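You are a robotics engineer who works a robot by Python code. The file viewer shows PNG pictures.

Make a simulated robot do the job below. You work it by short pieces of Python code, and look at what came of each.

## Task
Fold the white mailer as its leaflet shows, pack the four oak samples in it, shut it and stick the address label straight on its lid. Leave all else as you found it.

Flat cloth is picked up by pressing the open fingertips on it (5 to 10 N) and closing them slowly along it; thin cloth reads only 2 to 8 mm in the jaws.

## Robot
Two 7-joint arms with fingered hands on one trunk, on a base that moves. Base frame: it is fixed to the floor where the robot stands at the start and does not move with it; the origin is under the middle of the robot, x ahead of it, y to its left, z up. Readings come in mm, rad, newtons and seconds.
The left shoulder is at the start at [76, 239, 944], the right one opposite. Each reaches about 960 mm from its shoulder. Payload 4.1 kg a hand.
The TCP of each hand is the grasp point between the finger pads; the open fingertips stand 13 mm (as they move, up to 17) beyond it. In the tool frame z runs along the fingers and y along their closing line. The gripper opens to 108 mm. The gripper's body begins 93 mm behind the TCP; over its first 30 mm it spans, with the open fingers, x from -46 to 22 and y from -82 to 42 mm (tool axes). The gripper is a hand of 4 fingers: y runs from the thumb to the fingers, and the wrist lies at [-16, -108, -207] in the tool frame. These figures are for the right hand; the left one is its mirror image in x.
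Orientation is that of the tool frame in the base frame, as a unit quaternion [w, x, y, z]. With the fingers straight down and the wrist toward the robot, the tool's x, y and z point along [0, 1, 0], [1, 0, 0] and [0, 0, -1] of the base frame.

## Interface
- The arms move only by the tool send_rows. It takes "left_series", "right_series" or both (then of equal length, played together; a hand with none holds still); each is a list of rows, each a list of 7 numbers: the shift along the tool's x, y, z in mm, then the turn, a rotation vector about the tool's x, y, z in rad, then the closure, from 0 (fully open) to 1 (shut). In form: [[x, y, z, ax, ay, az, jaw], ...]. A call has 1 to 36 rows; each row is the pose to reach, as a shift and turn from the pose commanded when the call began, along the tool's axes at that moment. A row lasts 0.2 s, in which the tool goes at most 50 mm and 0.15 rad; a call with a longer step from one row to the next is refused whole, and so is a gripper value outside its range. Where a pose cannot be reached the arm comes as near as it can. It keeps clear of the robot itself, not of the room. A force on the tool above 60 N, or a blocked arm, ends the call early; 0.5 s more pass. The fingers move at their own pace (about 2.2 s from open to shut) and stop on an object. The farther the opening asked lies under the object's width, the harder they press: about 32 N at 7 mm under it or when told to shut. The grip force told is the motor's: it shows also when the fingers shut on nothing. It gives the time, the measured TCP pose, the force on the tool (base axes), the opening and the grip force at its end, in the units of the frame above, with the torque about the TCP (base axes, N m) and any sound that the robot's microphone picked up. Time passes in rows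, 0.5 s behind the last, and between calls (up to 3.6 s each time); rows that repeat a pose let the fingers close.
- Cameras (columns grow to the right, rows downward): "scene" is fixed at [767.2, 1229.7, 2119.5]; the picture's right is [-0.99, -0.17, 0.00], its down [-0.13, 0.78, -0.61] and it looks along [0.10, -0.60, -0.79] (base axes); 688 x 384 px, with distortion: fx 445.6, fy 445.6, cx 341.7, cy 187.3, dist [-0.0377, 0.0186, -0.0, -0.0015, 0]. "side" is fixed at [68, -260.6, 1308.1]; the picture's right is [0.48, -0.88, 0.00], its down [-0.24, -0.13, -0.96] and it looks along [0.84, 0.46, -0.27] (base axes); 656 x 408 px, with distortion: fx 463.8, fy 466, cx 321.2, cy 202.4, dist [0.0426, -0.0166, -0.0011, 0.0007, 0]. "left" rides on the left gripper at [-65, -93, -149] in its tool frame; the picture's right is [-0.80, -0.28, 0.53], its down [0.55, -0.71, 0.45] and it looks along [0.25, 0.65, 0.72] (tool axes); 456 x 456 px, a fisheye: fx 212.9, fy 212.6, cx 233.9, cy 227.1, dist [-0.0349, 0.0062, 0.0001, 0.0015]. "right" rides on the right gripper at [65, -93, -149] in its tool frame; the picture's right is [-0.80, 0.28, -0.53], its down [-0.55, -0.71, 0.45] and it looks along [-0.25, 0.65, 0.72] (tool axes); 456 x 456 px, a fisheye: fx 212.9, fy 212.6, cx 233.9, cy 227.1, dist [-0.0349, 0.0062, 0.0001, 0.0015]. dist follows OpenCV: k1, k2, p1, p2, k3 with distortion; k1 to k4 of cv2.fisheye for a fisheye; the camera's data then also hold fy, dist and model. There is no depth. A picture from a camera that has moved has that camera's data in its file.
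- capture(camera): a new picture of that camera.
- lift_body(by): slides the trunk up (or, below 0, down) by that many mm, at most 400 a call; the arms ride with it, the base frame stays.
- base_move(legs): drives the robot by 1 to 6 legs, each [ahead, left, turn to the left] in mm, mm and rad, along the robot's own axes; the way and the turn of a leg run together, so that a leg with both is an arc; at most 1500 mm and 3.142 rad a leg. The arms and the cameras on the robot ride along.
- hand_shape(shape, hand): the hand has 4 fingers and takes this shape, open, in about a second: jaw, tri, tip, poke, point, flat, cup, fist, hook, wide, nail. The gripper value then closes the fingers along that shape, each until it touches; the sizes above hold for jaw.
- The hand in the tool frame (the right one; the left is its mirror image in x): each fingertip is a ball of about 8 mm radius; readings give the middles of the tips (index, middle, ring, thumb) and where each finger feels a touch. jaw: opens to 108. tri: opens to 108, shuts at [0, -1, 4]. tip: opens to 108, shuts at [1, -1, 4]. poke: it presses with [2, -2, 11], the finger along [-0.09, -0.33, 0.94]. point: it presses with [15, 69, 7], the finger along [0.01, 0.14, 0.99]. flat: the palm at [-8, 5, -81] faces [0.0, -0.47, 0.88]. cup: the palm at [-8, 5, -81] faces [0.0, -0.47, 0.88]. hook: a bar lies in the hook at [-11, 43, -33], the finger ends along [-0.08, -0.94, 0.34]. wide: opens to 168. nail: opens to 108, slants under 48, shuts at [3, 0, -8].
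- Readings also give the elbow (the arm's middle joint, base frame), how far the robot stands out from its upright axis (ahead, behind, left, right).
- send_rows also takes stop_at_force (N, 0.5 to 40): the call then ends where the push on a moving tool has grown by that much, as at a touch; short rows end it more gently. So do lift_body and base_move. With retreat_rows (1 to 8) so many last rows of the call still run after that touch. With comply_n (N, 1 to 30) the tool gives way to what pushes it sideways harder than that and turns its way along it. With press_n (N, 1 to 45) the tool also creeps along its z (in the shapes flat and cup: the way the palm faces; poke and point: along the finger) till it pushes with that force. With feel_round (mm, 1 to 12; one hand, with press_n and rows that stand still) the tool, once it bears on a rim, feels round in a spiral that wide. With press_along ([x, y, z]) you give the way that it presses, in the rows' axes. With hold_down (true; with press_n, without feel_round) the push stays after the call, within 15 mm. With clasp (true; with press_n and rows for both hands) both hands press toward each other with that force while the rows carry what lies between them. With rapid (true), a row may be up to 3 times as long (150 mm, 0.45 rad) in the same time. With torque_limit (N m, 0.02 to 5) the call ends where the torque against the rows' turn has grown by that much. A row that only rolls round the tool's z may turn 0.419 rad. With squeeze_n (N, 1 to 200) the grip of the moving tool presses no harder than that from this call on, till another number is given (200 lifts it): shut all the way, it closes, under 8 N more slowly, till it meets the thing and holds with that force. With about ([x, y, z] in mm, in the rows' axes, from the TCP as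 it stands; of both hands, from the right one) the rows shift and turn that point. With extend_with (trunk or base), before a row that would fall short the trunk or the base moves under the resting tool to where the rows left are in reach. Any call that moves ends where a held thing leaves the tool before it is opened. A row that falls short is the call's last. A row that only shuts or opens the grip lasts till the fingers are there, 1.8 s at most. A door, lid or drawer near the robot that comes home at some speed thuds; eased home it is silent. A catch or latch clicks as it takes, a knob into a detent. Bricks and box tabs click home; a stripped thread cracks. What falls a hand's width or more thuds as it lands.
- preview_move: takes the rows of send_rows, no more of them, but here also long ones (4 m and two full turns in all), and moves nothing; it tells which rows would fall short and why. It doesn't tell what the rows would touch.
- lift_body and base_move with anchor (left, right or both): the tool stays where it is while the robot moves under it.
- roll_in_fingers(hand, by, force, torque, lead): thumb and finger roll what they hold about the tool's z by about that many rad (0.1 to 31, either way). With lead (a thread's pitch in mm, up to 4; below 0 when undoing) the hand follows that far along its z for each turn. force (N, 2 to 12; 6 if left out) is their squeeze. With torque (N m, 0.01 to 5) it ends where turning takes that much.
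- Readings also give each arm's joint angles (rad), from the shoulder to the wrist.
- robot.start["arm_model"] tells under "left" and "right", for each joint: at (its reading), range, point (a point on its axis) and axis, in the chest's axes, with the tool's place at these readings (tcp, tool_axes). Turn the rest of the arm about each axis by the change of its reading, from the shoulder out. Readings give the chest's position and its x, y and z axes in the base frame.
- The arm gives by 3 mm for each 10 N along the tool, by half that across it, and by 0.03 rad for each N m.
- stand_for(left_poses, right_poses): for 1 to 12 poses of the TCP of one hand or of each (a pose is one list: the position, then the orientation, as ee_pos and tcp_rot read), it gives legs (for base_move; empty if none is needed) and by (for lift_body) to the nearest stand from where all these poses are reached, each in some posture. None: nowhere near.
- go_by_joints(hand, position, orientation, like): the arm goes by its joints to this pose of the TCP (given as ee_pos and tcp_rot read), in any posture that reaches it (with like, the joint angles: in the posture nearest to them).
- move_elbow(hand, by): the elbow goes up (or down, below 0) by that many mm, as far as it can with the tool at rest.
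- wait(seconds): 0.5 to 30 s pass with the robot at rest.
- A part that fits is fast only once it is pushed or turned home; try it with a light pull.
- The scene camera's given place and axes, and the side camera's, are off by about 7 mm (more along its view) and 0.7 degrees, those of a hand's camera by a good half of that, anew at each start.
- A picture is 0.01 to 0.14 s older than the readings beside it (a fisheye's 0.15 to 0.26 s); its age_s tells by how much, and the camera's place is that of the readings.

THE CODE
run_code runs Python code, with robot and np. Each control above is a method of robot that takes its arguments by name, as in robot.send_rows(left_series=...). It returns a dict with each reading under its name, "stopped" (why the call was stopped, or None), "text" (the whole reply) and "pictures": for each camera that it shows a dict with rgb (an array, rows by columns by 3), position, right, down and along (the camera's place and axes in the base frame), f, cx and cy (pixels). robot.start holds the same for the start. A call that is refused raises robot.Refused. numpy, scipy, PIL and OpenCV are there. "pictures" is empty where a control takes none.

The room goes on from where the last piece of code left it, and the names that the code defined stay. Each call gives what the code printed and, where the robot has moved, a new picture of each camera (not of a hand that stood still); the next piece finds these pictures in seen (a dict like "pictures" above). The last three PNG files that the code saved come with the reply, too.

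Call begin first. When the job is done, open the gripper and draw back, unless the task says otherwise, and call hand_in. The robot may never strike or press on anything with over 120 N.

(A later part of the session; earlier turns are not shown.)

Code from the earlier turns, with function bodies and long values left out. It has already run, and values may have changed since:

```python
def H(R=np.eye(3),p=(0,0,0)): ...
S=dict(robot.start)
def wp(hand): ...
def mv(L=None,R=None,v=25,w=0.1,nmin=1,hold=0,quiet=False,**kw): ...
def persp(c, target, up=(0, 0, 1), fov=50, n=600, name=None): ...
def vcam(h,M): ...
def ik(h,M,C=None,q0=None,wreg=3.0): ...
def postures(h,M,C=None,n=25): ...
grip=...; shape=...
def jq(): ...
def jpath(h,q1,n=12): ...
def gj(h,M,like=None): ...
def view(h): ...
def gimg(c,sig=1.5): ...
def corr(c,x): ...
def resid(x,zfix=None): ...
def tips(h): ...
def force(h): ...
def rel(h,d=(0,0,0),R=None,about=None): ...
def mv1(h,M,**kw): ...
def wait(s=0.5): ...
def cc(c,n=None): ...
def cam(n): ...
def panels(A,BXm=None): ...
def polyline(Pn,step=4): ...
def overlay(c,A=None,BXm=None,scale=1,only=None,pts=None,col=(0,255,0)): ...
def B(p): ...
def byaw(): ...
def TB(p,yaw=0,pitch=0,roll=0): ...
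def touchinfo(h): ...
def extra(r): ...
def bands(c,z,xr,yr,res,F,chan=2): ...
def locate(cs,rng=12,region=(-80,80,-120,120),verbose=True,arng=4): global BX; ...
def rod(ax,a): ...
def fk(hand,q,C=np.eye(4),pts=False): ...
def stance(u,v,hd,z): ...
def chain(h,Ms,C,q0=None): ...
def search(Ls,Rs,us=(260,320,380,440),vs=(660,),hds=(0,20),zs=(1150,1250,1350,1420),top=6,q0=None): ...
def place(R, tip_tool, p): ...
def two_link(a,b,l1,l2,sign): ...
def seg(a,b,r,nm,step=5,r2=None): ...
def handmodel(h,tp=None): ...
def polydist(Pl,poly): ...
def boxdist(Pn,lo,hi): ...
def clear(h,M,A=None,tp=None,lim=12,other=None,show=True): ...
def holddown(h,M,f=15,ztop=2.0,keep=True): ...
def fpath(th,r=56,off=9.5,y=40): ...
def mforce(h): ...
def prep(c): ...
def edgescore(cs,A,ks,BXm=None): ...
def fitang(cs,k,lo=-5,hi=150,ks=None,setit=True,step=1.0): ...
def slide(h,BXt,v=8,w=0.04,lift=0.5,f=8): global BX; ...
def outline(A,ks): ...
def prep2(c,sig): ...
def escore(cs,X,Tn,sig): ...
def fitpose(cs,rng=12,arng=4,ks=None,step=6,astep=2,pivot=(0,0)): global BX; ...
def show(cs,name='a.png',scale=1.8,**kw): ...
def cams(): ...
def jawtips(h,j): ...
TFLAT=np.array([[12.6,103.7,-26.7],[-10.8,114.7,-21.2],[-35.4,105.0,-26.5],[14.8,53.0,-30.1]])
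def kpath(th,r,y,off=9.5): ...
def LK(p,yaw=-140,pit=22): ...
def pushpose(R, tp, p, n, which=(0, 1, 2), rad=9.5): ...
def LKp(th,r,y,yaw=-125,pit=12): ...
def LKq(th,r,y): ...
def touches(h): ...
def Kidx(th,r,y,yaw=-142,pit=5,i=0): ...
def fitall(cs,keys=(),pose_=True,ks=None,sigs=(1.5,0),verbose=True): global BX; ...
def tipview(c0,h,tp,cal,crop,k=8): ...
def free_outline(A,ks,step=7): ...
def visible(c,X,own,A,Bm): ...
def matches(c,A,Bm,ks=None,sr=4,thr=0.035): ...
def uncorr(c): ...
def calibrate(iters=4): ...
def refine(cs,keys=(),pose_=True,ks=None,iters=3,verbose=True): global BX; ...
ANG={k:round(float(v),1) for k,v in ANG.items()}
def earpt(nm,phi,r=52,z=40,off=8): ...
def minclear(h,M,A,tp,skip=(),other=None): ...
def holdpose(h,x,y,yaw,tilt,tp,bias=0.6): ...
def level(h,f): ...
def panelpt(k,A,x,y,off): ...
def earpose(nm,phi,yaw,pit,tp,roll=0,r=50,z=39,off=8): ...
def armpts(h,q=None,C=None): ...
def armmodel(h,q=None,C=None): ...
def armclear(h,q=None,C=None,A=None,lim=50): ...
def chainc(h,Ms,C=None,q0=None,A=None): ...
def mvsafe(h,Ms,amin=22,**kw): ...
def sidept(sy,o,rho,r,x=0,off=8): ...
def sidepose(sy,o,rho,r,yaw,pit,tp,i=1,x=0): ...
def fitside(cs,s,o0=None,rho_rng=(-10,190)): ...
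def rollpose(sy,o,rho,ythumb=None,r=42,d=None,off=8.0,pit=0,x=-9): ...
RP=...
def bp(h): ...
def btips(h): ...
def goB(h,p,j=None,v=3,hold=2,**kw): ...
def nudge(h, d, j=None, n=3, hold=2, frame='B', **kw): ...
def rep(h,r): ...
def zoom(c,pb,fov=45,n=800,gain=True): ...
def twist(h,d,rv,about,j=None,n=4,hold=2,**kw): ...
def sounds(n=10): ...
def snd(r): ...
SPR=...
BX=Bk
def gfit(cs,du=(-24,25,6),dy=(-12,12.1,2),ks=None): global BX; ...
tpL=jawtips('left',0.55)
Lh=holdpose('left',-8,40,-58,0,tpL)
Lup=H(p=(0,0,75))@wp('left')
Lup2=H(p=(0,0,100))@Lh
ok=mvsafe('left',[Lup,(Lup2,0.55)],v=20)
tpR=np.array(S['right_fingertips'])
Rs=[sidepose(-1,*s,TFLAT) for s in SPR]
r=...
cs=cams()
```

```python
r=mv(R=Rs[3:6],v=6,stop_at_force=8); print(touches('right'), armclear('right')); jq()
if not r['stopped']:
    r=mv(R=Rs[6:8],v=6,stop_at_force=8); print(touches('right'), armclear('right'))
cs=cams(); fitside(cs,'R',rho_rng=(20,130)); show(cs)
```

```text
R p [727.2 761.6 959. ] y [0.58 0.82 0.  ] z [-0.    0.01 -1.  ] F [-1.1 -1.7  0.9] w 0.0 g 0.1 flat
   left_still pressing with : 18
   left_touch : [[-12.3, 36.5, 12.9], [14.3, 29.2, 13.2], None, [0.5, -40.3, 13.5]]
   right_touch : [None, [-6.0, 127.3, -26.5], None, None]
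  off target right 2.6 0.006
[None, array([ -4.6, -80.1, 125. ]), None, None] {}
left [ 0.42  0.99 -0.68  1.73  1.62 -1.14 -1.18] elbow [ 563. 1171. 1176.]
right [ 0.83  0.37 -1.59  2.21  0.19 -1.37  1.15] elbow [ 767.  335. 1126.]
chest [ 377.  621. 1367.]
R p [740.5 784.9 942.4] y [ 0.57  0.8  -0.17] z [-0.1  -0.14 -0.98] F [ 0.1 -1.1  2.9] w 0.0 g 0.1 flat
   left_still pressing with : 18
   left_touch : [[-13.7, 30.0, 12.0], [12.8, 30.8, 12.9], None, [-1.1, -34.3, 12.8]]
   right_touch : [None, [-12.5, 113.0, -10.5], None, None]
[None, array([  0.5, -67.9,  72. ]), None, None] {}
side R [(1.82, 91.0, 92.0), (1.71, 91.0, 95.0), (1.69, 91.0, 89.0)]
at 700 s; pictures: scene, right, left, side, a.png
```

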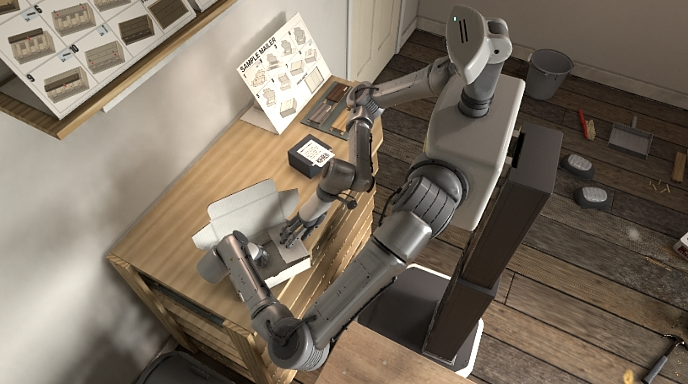

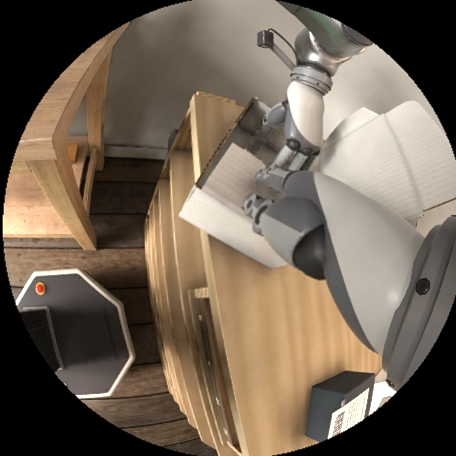

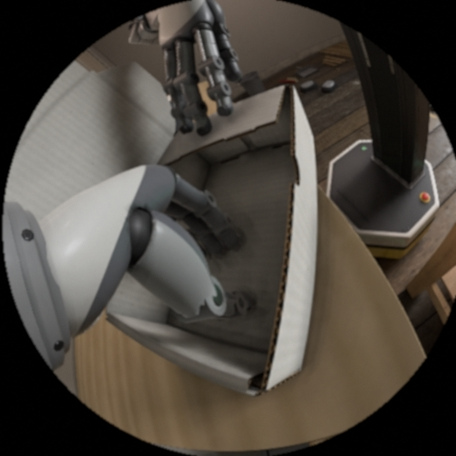

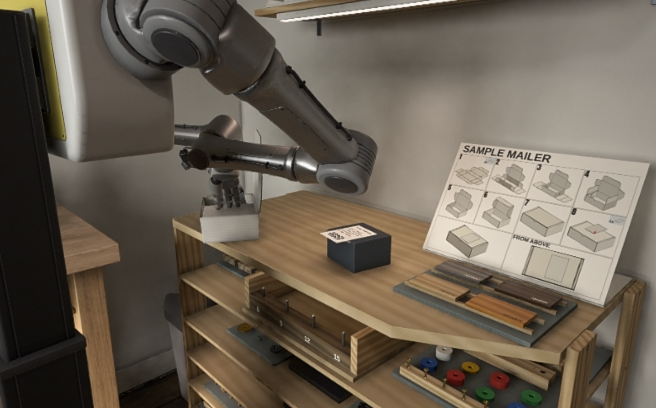

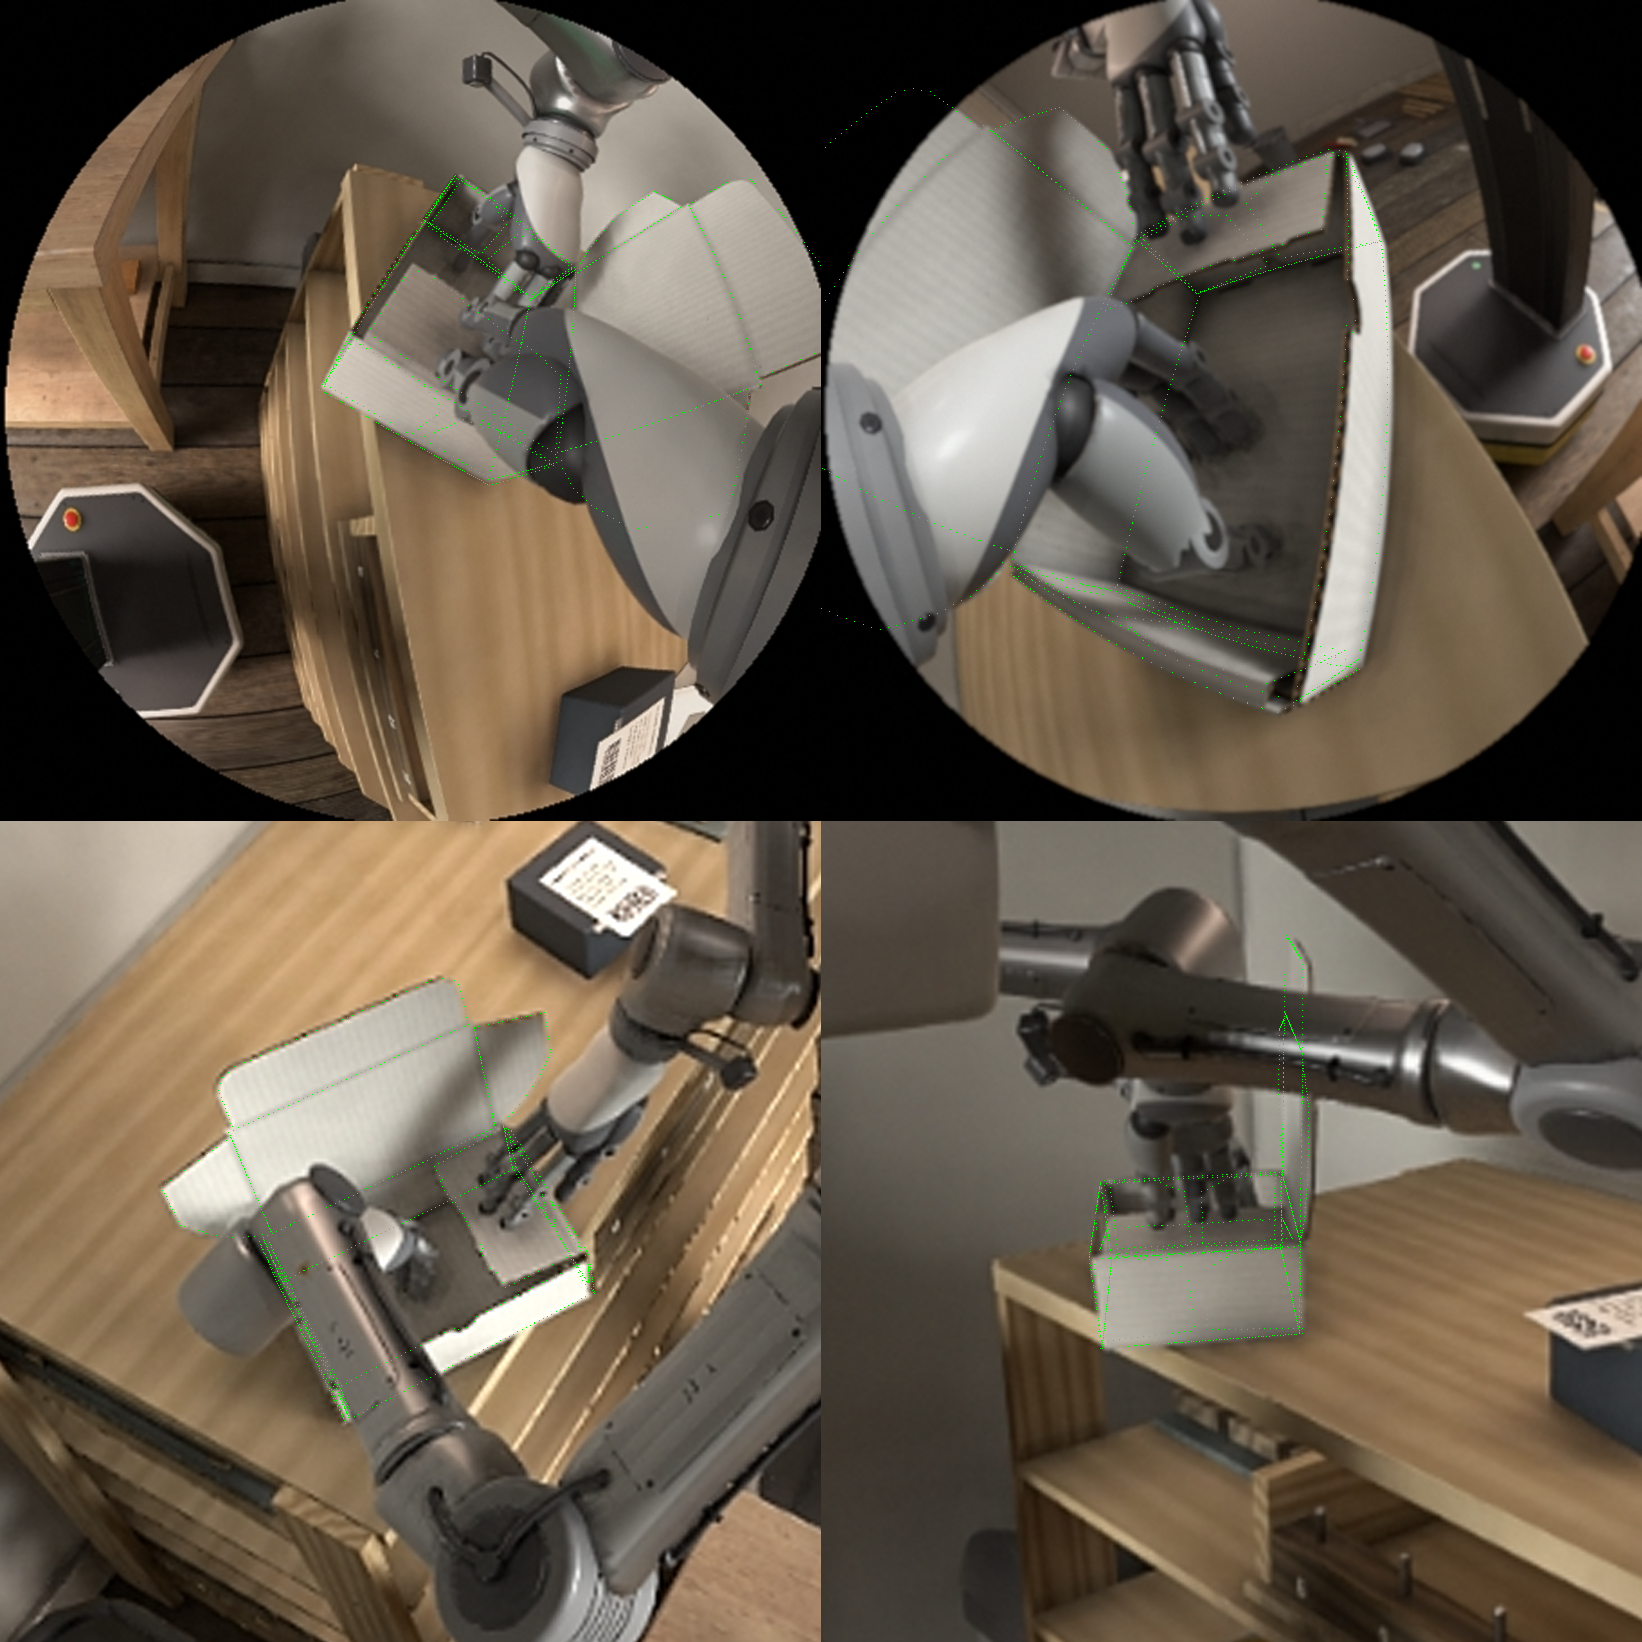

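```python
r=mv(R=Rs[8:10],v=5,stop_at_force=8); print(touches('right'))
back=[Rs[8],Rs[7],sidepose(-1,78,78,48,86,-10,TFLAT),sidepose(-1,64,64,48,86,-10,TFLAT)]
back.append(H(p=(0,0,25))@back[-1])
chainc('right',back)
r=mv(R=back,v=10); jq()
cs=cams(); fitside(cs,'R',rho_rng=(20,130)); refine(cs)
wayRR=[rollpose(-1,**p) for p in RP]
Mj=H(p=(0,0,22))@wayRR[1][0]
print(Mj[:3,3],wp('right')[:3,3]); clear('right',wp('right'),None,jawtips('right',0),lim=30); clear('right',Mj,None,jawtips('right',0),lim=30); clear('right',Mj,None,TFLAT,lim=30,other=(wp('left'),tpL))
chainc('right',[Mj]+[w[0] for w in wayRR[1:]])
```

```text
R p [742.9 786.7 927.1] y [ 0.56  0.79 -0.26] z [-0.14 -0.21 -0.97] F [-1.1  0.6  2.4] w 0.0 g 0.1 flat
   left_still pressing with : 18
   left_touch : [[-12.8, 32.6, 12.7], [11.9, 30.2, 13.7], None, [-0.6, -34.3, 11.8]]
   right_touch : [None, [-11.1, 115.0, -15.6], None, None]
[None, array([ -0.7, -62.8,  51.8]), None, None]
[ 1.    0.27 -1.6   2.03  0.53 -1.34  1.16] 0.49 0.0 [ 801.  395. 1167.] {}
[ 1.    0.29 -1.6   2.06  0.49 -1.34  1.18] 0.45 0.0 [ 802.  389. 1169.] {}
[ 1.03  0.33 -1.62  2.17  0.49 -1.38  1.24] 0.34 0.0 [ 810.  375. 1183.] {}
[ 1.03  0.4  -1.65  2.29  0.46 -1.42  1.28] 0.22 0.0 [ 811.  351. 1188.] {}
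[ 1.14  0.41 -1.67  2.34  0.52 -1.41  1.36] 0.18 0.0 [ 831.  360. 1225.] {}
R p [ 714.2  732.8 1000.2] y [ 0.57  0.8  -0.18] z [-0.1  -0.15 -0.98] F [-0.6 -0.8  0.3] w 0.0 g 0.1 flat
   left_still pressing with : 18
   left_touch : [[-12.4, 34.1, 13.8], None, None, [-1.1, -37.9, 12.6]]
  off target right 3.6 0.006
left [ 0.42  0.99 -0.68  1.73  1.63 -1.14 -1.18] elbow [ 563. 1171. 1176.]
right [ 0.93  0.37 -1.49  2.34  0.5  -1.57  1.16] elbow [ 791.  351. 1159.]
chest [ 378.  621. 1366.]
side R [(1.83, 67.0, 68.0), (1.8, 70.0, 65.0), (1.75, 67.0, 71.0)]
refine med 0.72 [118, 60, 173, 102] BX [852.1 927.9] -31.61 {}
[764.401 802.621 994.286] [ 714.218  732.77  1000.2  ]
r {}
r {'ring-iR': 3.4, 'idx-iR': -0.7, 'mid-iR': -0.1}
r {}
[ 0.97  0.32 -1.51  2.13  0.38 -1.31  1.08] 0.39 0.0 [ 800.  373. 1163.] {}
[ 0.93  0.31 -1.53  2.09  0.34 -1.28  1.07] 0.43 0.0 [ 791.  371. 1149.] {}
[ 0.94  0.26 -1.51  1.99  0.36 -1.24  1.04] 0.53 0.0 [ 791.  391. 1149.] {}
[ 0.93  0.22 -1.5   1.89  0.37 -1.19  1.01] 0.62 0.0 [ 786.  407. 1142.] {}
[ 0.9   0.2  -1.5   1.86  0.35 -1.18  0.98] 0.61 0.0 [ 777.  407. 1131.] {}
[ 0.86  0.19 -1.49  1.83  0.33 -1.16  0.95] 0.59 0.0 [ 768.  408. 1120.] {}
[ 0.83  0.18 -1.48  1.8   0.31 -1.15  0.93] 0.59 0.0 [ 759.  407. 1111.] {}
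[ 0.81  0.18 -1.48  1.79  0.29 -1.14  0.91] 0.58 0.0 [ 752.  406. 1103.] {}
[ 0.78  0.18 -1.47  1.79  0.28 -1.14  0.89] 0.58 0.0 [ 746.  403. 1097.] {'wristbox-wR': 47}
[ 0.76  0.18 -1.47  1.79  0.27 -1.14  0.88] 0.59 0.0 [ 741.  401. 1092.] {'wristbox-wR': 45}
[ 0.75  0.19 -1.46  1.79  0.26 -1.14  0.87] 0.59 0.0 [ 737.  398. 1089.] {'wristbox-wR': 44}
at 704 s; pictures: scene, right, left, side
```

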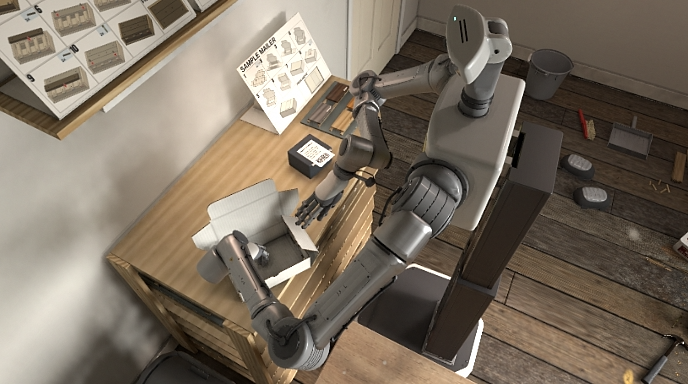

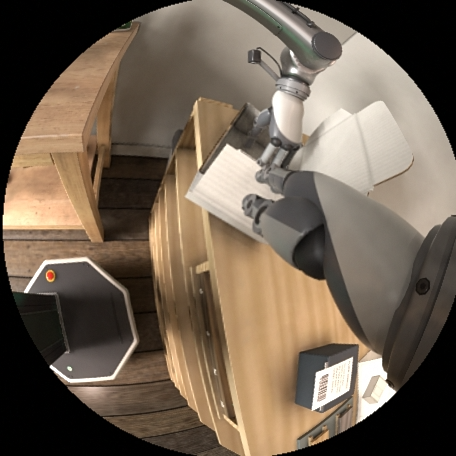

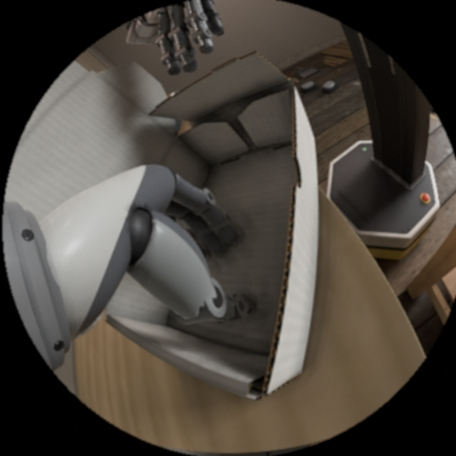

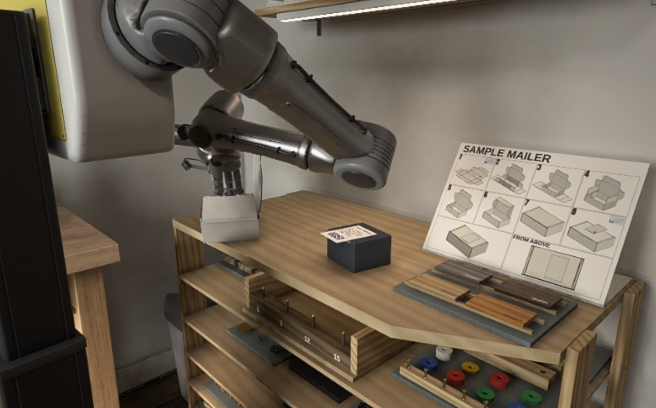

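```python
shape('right','jaw'); r=grip('right',0.52,2,squeeze_n=15); wait(1.0)
r=mv(R=[(H(p=(0,0,20))@wayRR[0][0],0.52),(wayRR[0][0],0.52)],v=15)
r=mv(R=[(w[0],0.52) for w in wayRR[1:5]],v=5,stop_at_force=8); rep('right',r)
if not r['stopped']:
    r=goB('right',[-9,-99,64],0.585,v=3)
    r=goB('right',[-9,-99,52],0.65,v=3)
cs=cams(); fitside(cs,'R',o0=90,rho_rng=(90,170)); show(cs)
```

```text
R p [756.5 792.7 973.8] y [0.53 0.85 0.  ] z [-0.  0. -1.] F [-0.3 -0.2 -0.2] w 51.5 g 0.0 jaw
   left_still pressing with : 18
   left_touch : [[-13.1, 33.1, 13.4], None, None, [-0.6, -36.5, 13.6]]
R p [791.1 844.9 938.2] y [ 0.53  0.85 -0.  ] z [ 0. -0. -1.] F [-0.2 -0.2  1.6] w 50.9 g 0.0 jaw
   left_still pressing with : 18
   left_touch : [[-12.8, 33.7, 13.0], [13.1, 30.6, 13.5], None, [-0.8, -37.5, 13.8]]
   right_touch : [None, [-9.4, 32.5, 12.9], None, None]
R [  -8.4 -102.6   77.2] w 50.9 F [-0.2 -0.2  1.6] stop None touch [None, [1.1, -70.1, 64.3], None, None]
[ -8.7 -96.8  63.5] w 44.5 F [0.2 0.2 2.1] stop None 
  tips [[-18.3, -66.5, 59.2], [1.6, -67.2, 59.8], [19.2, -66.2, 63.5], [-6.0, -127.9, 60.3]] 
  touch [None, [-0.3, -68.4, 51.3], None, None]
[  -8.6 -100.4   52. ] w 33.8 F [-0.5  0.7  3.7] stop None 
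  tips [[-17.0, -77.9, 47.6], [0.8, -74.9, 47.5], [17.5, -79.6, 51.3], [-7.5, -124.4, 49.6]] 
  touch [[-16.3, -80.7, 43.7], [-2.7, -78.0, 39.1], [20.7, -84.1, 44.6], [-8.1, -117.5, 50.1]]
side R [(1.34, 90.0, 111.0), (1.32, 90.0, 108.0), (1.27, 90.0, 114.0)]
at 717 s; pictures: scene, right, side, a.png
```

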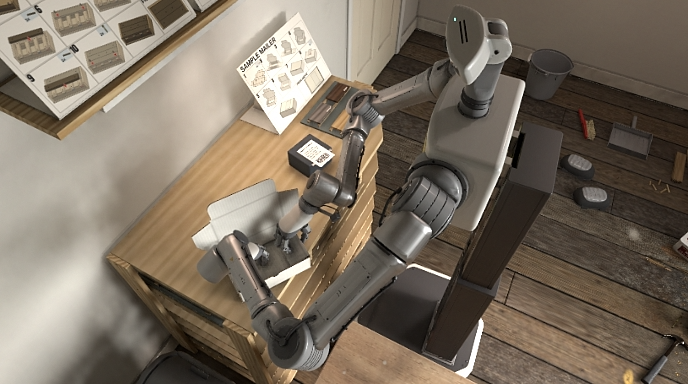

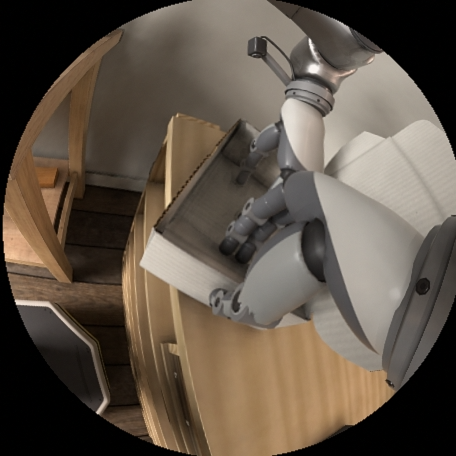

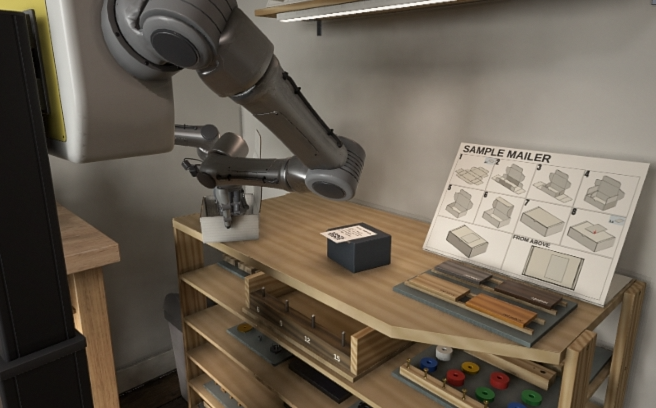

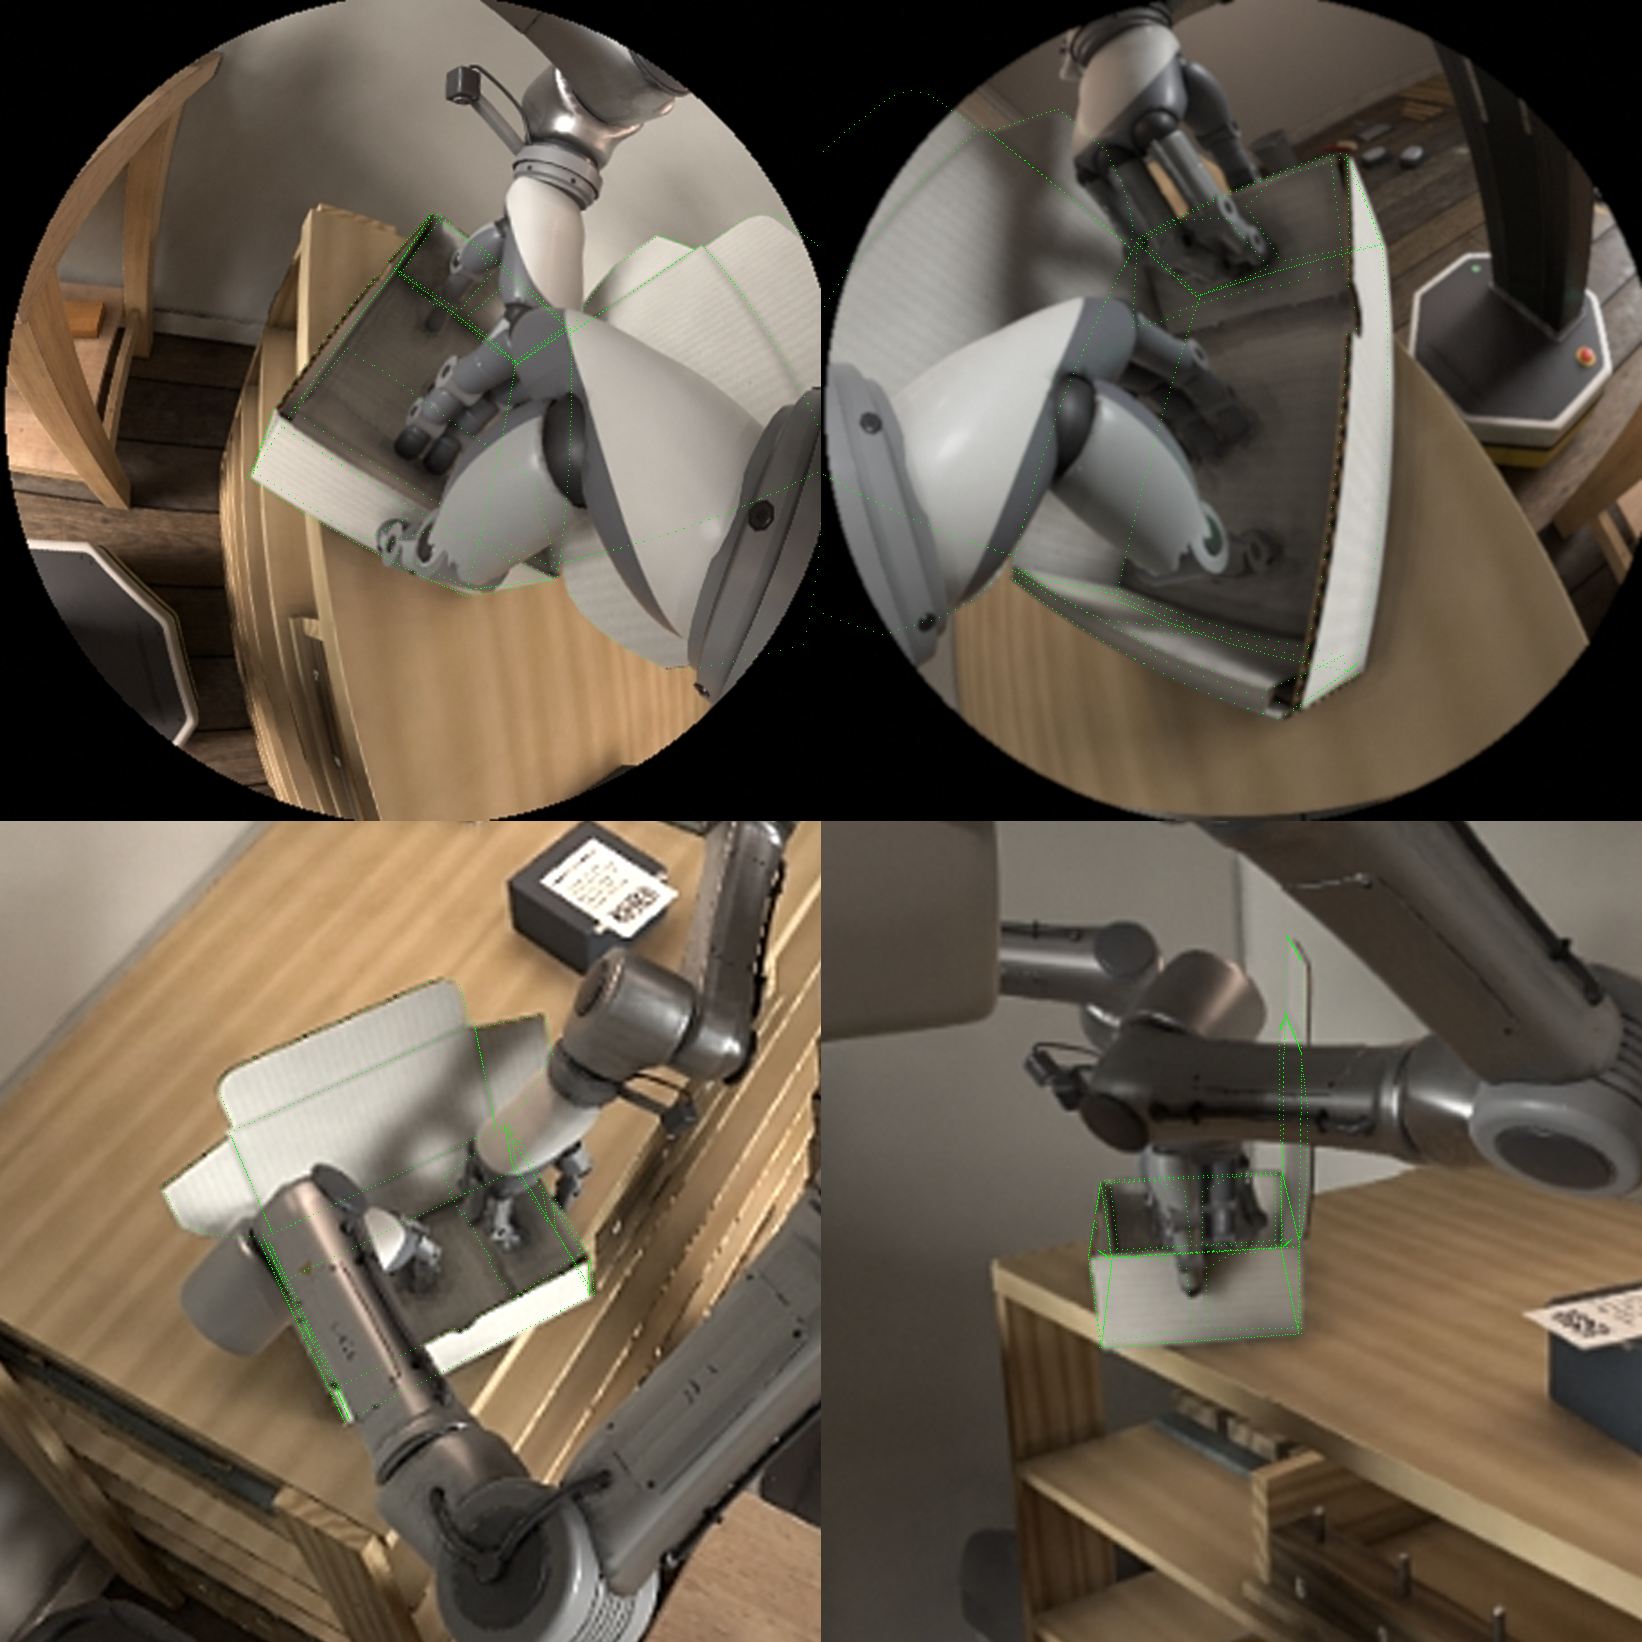

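```python
r=goB('right',[-9,-101.5,41],0.68,v=3)
r=goB('right',[-9,-102.5,31],0.71,v=3)
r=nudge('right',[0,-3.5,1.5],0.78,n=3,hold=3)
r=twist('right',[0,-2.5,2],[0.06,0,0],[-9,-118,30],0.85,hold=3); print(S['right_grip_force'])
```

```text
[  -9.7 -100.3   42.2] w 33.5 F [0.9 1.7 2.3] stop None 
  tips [[-18.1, -77.3, 38.7], [-0.4, -74.7, 37.7], [17.4, -79.1, 42.8], [-7.2, -124.1, 39.2]] 
  touch [[-18.2, -82.1, 33.7], None, [16.9, -84.8, 38.0], [-8.7, -116.2, 38.8]]
[  -9.4 -102.4   30.7] w 32.0 F [0.8 1.8 2.1] stop None 
  tips [[-18.4, -81.7, 26.9], [0.7, -79.9, 26.8], [17.8, -82.8, 30.7], [-8.3, -125.7, 28.9]] 
  touch [[-17.9, -87.2, 24.3], None, [17.5, -89.2, 27.5], None]
R [  -8.3 -106.2   31.6] w 23.7 F [ 1.7  0.6 -0.3] stop None touch [[-17.1, -93.2, 25.6], [0.5, -93.5, 26.4], [18.2, -94.2, 30.6], [-8.1, -117.9, 28.3]]
R [  -9.6 -107.7   30.8] w 20.4 F [ 3.3  4.5 -2.3] stop None touch [[-17.3, -93.7, 25.5], [0.5, -92.6, 26.8], [17.5, -96.2, 30.3], [-9.3, -117.5, 27.0]]
15.1
at 724 s; pictures: scene, right, side
```

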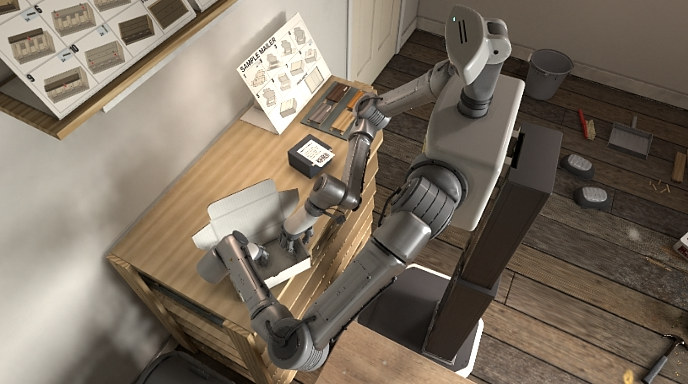

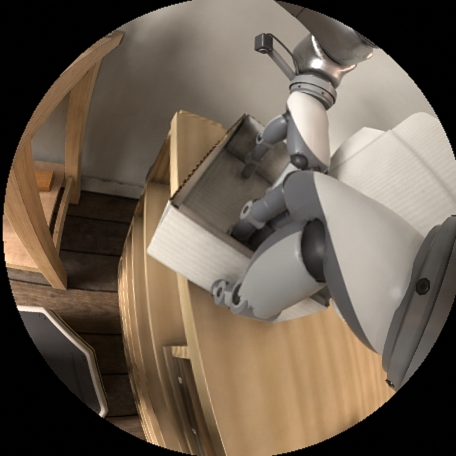

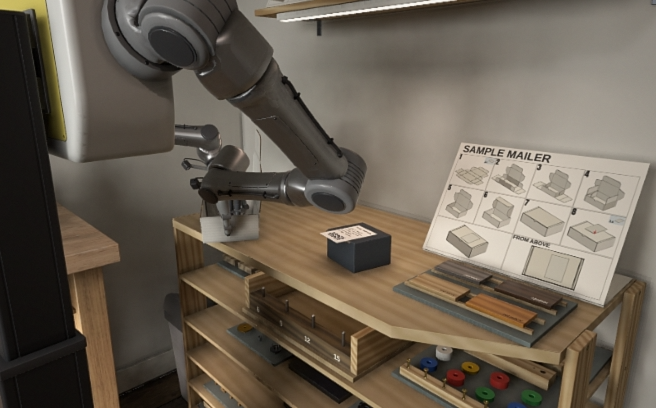

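```python
def fB(h): return (BX[:3,:3].T@force(h)).round(1)
def zero(h,gain=0.35,fz=-1.5):
    f=BX[:3,:3].T@mforce(h); return np.clip(gain*(f-np.array([0,0,fz])),-2.5,2.5)*np.array([0.6,1,1])
for f in (18,22):
    w0=S['right_width']; d=zero('right')+[0,-1.2,0.5]
    r=twist('right',d,[0.06,0,0],[-9,-118,28],1.0,hold=4,squeeze_n=f); print(d.round(1),fB('right'),S['right_grip_force'])
    if S['right_width']<12: break
```

```text
R [  -9.5 -108.7   31.7] w 17.2 F [ 2.  -0.2 -4.3] stop None touch [[-18.4, -98.3, 28.0], [0.7, -98.5, 28.4], [17.2, -99.0, 32.2], [-9.4, -117.4, 26.6]]
[-0.6  0.4  0.1] [ 1.8  0.9 -4.3] 17.1
R [  -9.8 -110.2   33.1] w 13.7 F [-0.8 -1.5 -6.6] stop None touch [[-18.7, -103.6, 30.5], [-1.1, -103.1, 31.4], [17.2, -104.5, 34.4], [-9.9, -117.8, 29.2]]
[ 0.2 -0.7 -0.6] [ 0.1 -1.7 -6.6] 22.0
at 730 s; pictures: scene, right, side
```

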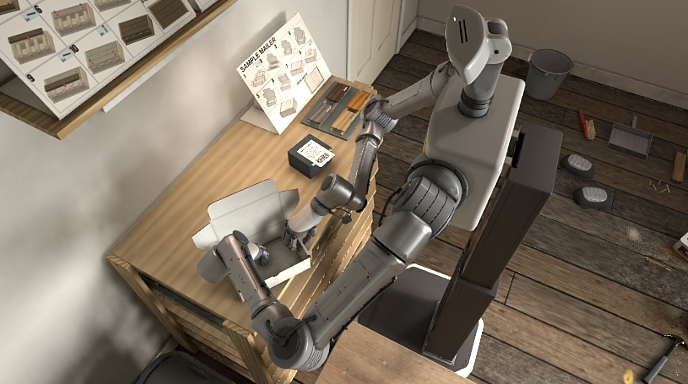

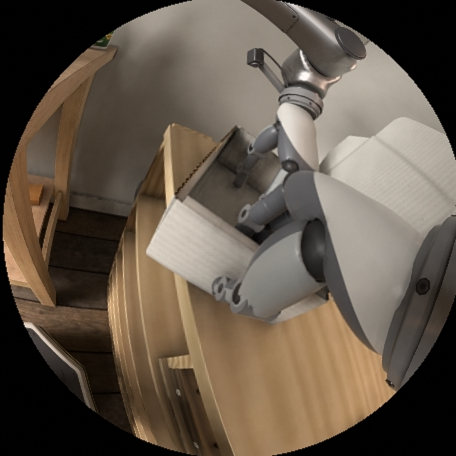

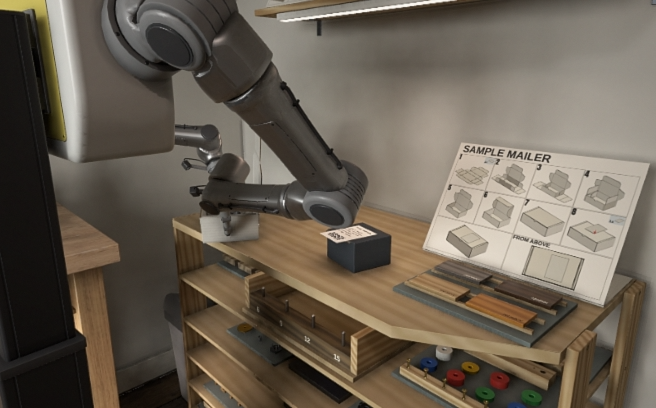

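```python
print(armclear('right'))
d=zero('right')+[0,-1.2,0]
r=twist('right',d,[0.02,0,0],[-9,-118,28],1.0,hold=5,squeeze_n=25); print(d.round(1),fB('right'),S['right_grip_force']); snd(r)
```

```text
{}
R [  -8.6 -111.3   33. ] w 8.1 F [-0.7 -1.1 -2.4] stop None touch [[-17.2, -106.5, 32.1], [2.0, -108.0, 32.3], [19.5, -107.6, 35.2], [-9.3, -116.1, 29.1]]
[ 0.2 -1.8 -1.6] [-0.  -1.3 -2.4] 25.2
at 733 s; pictures: scene, right, side
```

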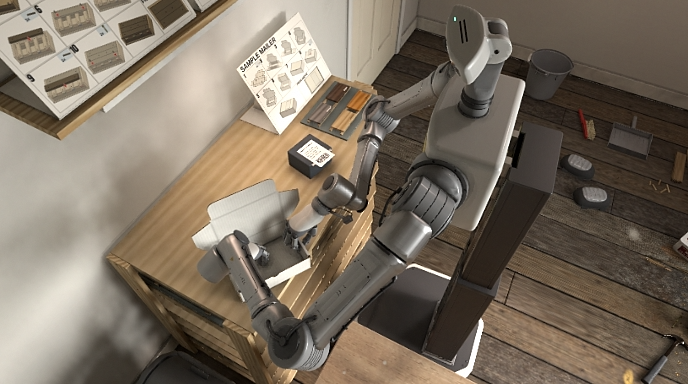

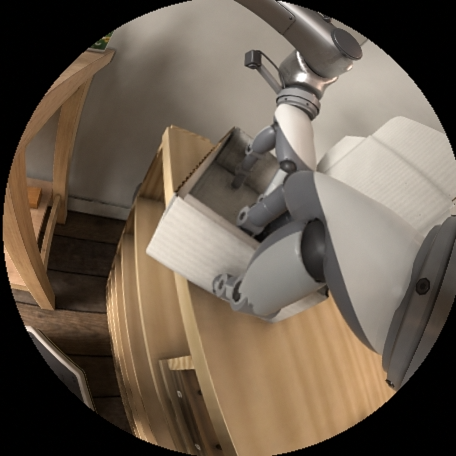

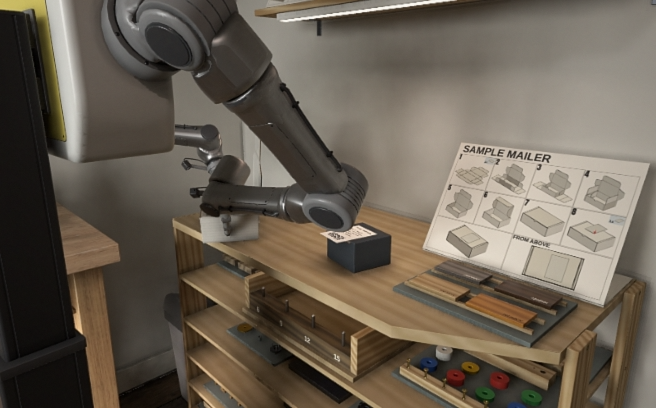

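```python
r=twist('right',[0,0,-3.0],[-0.10,0,0],[-9,-117,29],1.0,n=5,hold=3); print(fB('right'))
r=twist('right',[0,0,-3.0],[-0.09,0,0],[-9,-117,29],1.0,n=5,hold=3,squeeze_n=20); print(fB('right'))
r=nudge('right',[0,0,0],1.0,n=2,hold=3,squeeze_n=13); print(fB('right'),S['right_grip_force'])
```

```text
R [  -9.2 -110.3   32.4] w 7.7 F [ 1.2 -1.3  5.3] stop None touch [[-18.6, -106.1, 29.2], [0.6, -106.1, 30.7], [19.2, -107.1, 34.1], [-10.0, -116.1, 29.7]]
[ 1.7 -0.5  5.3]
R [  -9. -110.   31.] w 8.9 F [-0.3 -2.3 12.5] stop None touch [[-16.8, -107.3, 28.1], [0.6, -107.3, 29.9], [18.3, -106.7, 32.5], [-9.5, -116.6, 29.1]]
    heard: click, click
[ 1.  -2.1 12.5]
R [  -8.9 -110.3   30.7] w 9.0 F [-0.5 -2.9 11.5] stop None touch [[-18.2, -106.4, 27.2], [1.8, -106.6, 29.1], [19.5, -106.6, 31.3], [-9.4, -116.4, 27.9]]
[ 1.1 -2.8 11.5] 12.7
at 739 s; pictures: scene, right, side
```

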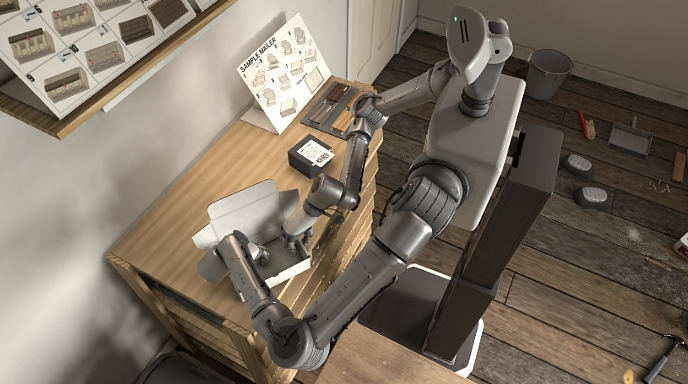

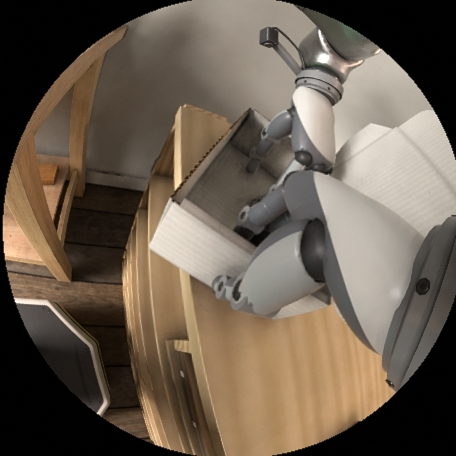

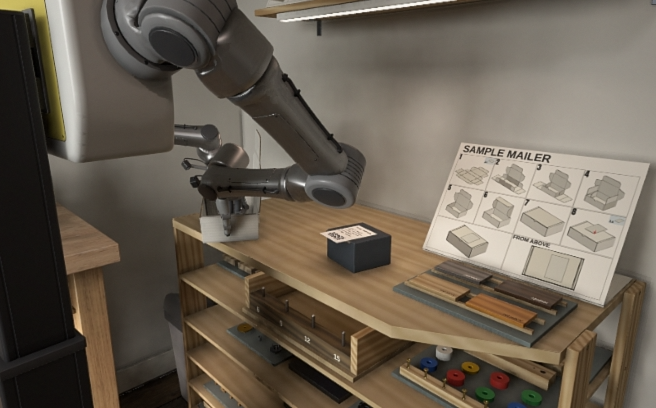

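```python
r=nudge('right',[0,0,3.5],1.0,n=3,hold=1)
r=nudge('right',[0,0,0],0.68,n=2,hold=4); snd(r)
ANG.update(oR=90,sR=90,iR=90,eFR=90,eKR=90)
Ml=wp('left'); ok=mvsafe('left',[H(p=(0,0,30))@Ml,H(p=(0,20,130))@Ml],v=20)
cs=cams(); refine(cs,['F','K','oL','oR','lid']); show(cs)
print(bp('right'))
print({k:(np.round(v[1],1).tolist()) for k,v in panels(ANG).items() if k in ('wL','tuck','lid')})
```

```text
R [  -9.1 -111.6   31.3] w 9.8 F [-2.1 -0.9  3. ] stop None touch [[-18.0, -107.7, 27.3], [1.1, -108.1, 29.1], [18.6, -107.3, 32.6], [-10.4, -117.0, 29.8]]
R [  -9.8 -112.1   29.8] w 36.3 F [-0.8 -0.1 -0.3] stop None touch []
    heard: click, click, click, click
   SOUND heard click, click, click, click
L p [ 866.2  983.9 1008.8] y [ 0.02 -1.    0.  ] z [ 0.01 -0.   -1.  ] F [-0.3 -0.5 -0.3] w 46.5 g 0.1 jaw
  arm {} []
refine med 0.82 [97, 111, 108, 133] BX [848.8 926.7] -31.1 {'F': 87.0, 'K': 87.3, 'oL': 90.2, 'oR': 93.8, 'lid': -1.0}
[  -7.  -107.8   30.1]
{'lid': [[0.0, -104.0, 0.0], [144.5, -104.0, 0.0], [144.5, 104.0, 0.0], [0.0, 104.0, 0.0]], 'tuck': [[0.0, -100.0, 0.0], [50.0, -99.0, 0.0], [61.0, -93.0, 0.0], [66.5, -82.0, 0.0], [66.5, 82.0, 0.0], [61.0, 93.0, 0.0], [50.0, 99.0, 0.0], [0.0, 100.0, 0.0]], 'wL': [[0.0, -3.0, 0.0], [14.0, -7.0, 0.0], [30.0, -19.0, 0.0], [44.0, -35.0, 0.0], [62.0, -64.0, 0.0], [62.0, -118.0, 0.0], [0.0, -138.0, 0.0]]}
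at 746 s; pictures: scene, right, left, side, a.png
```

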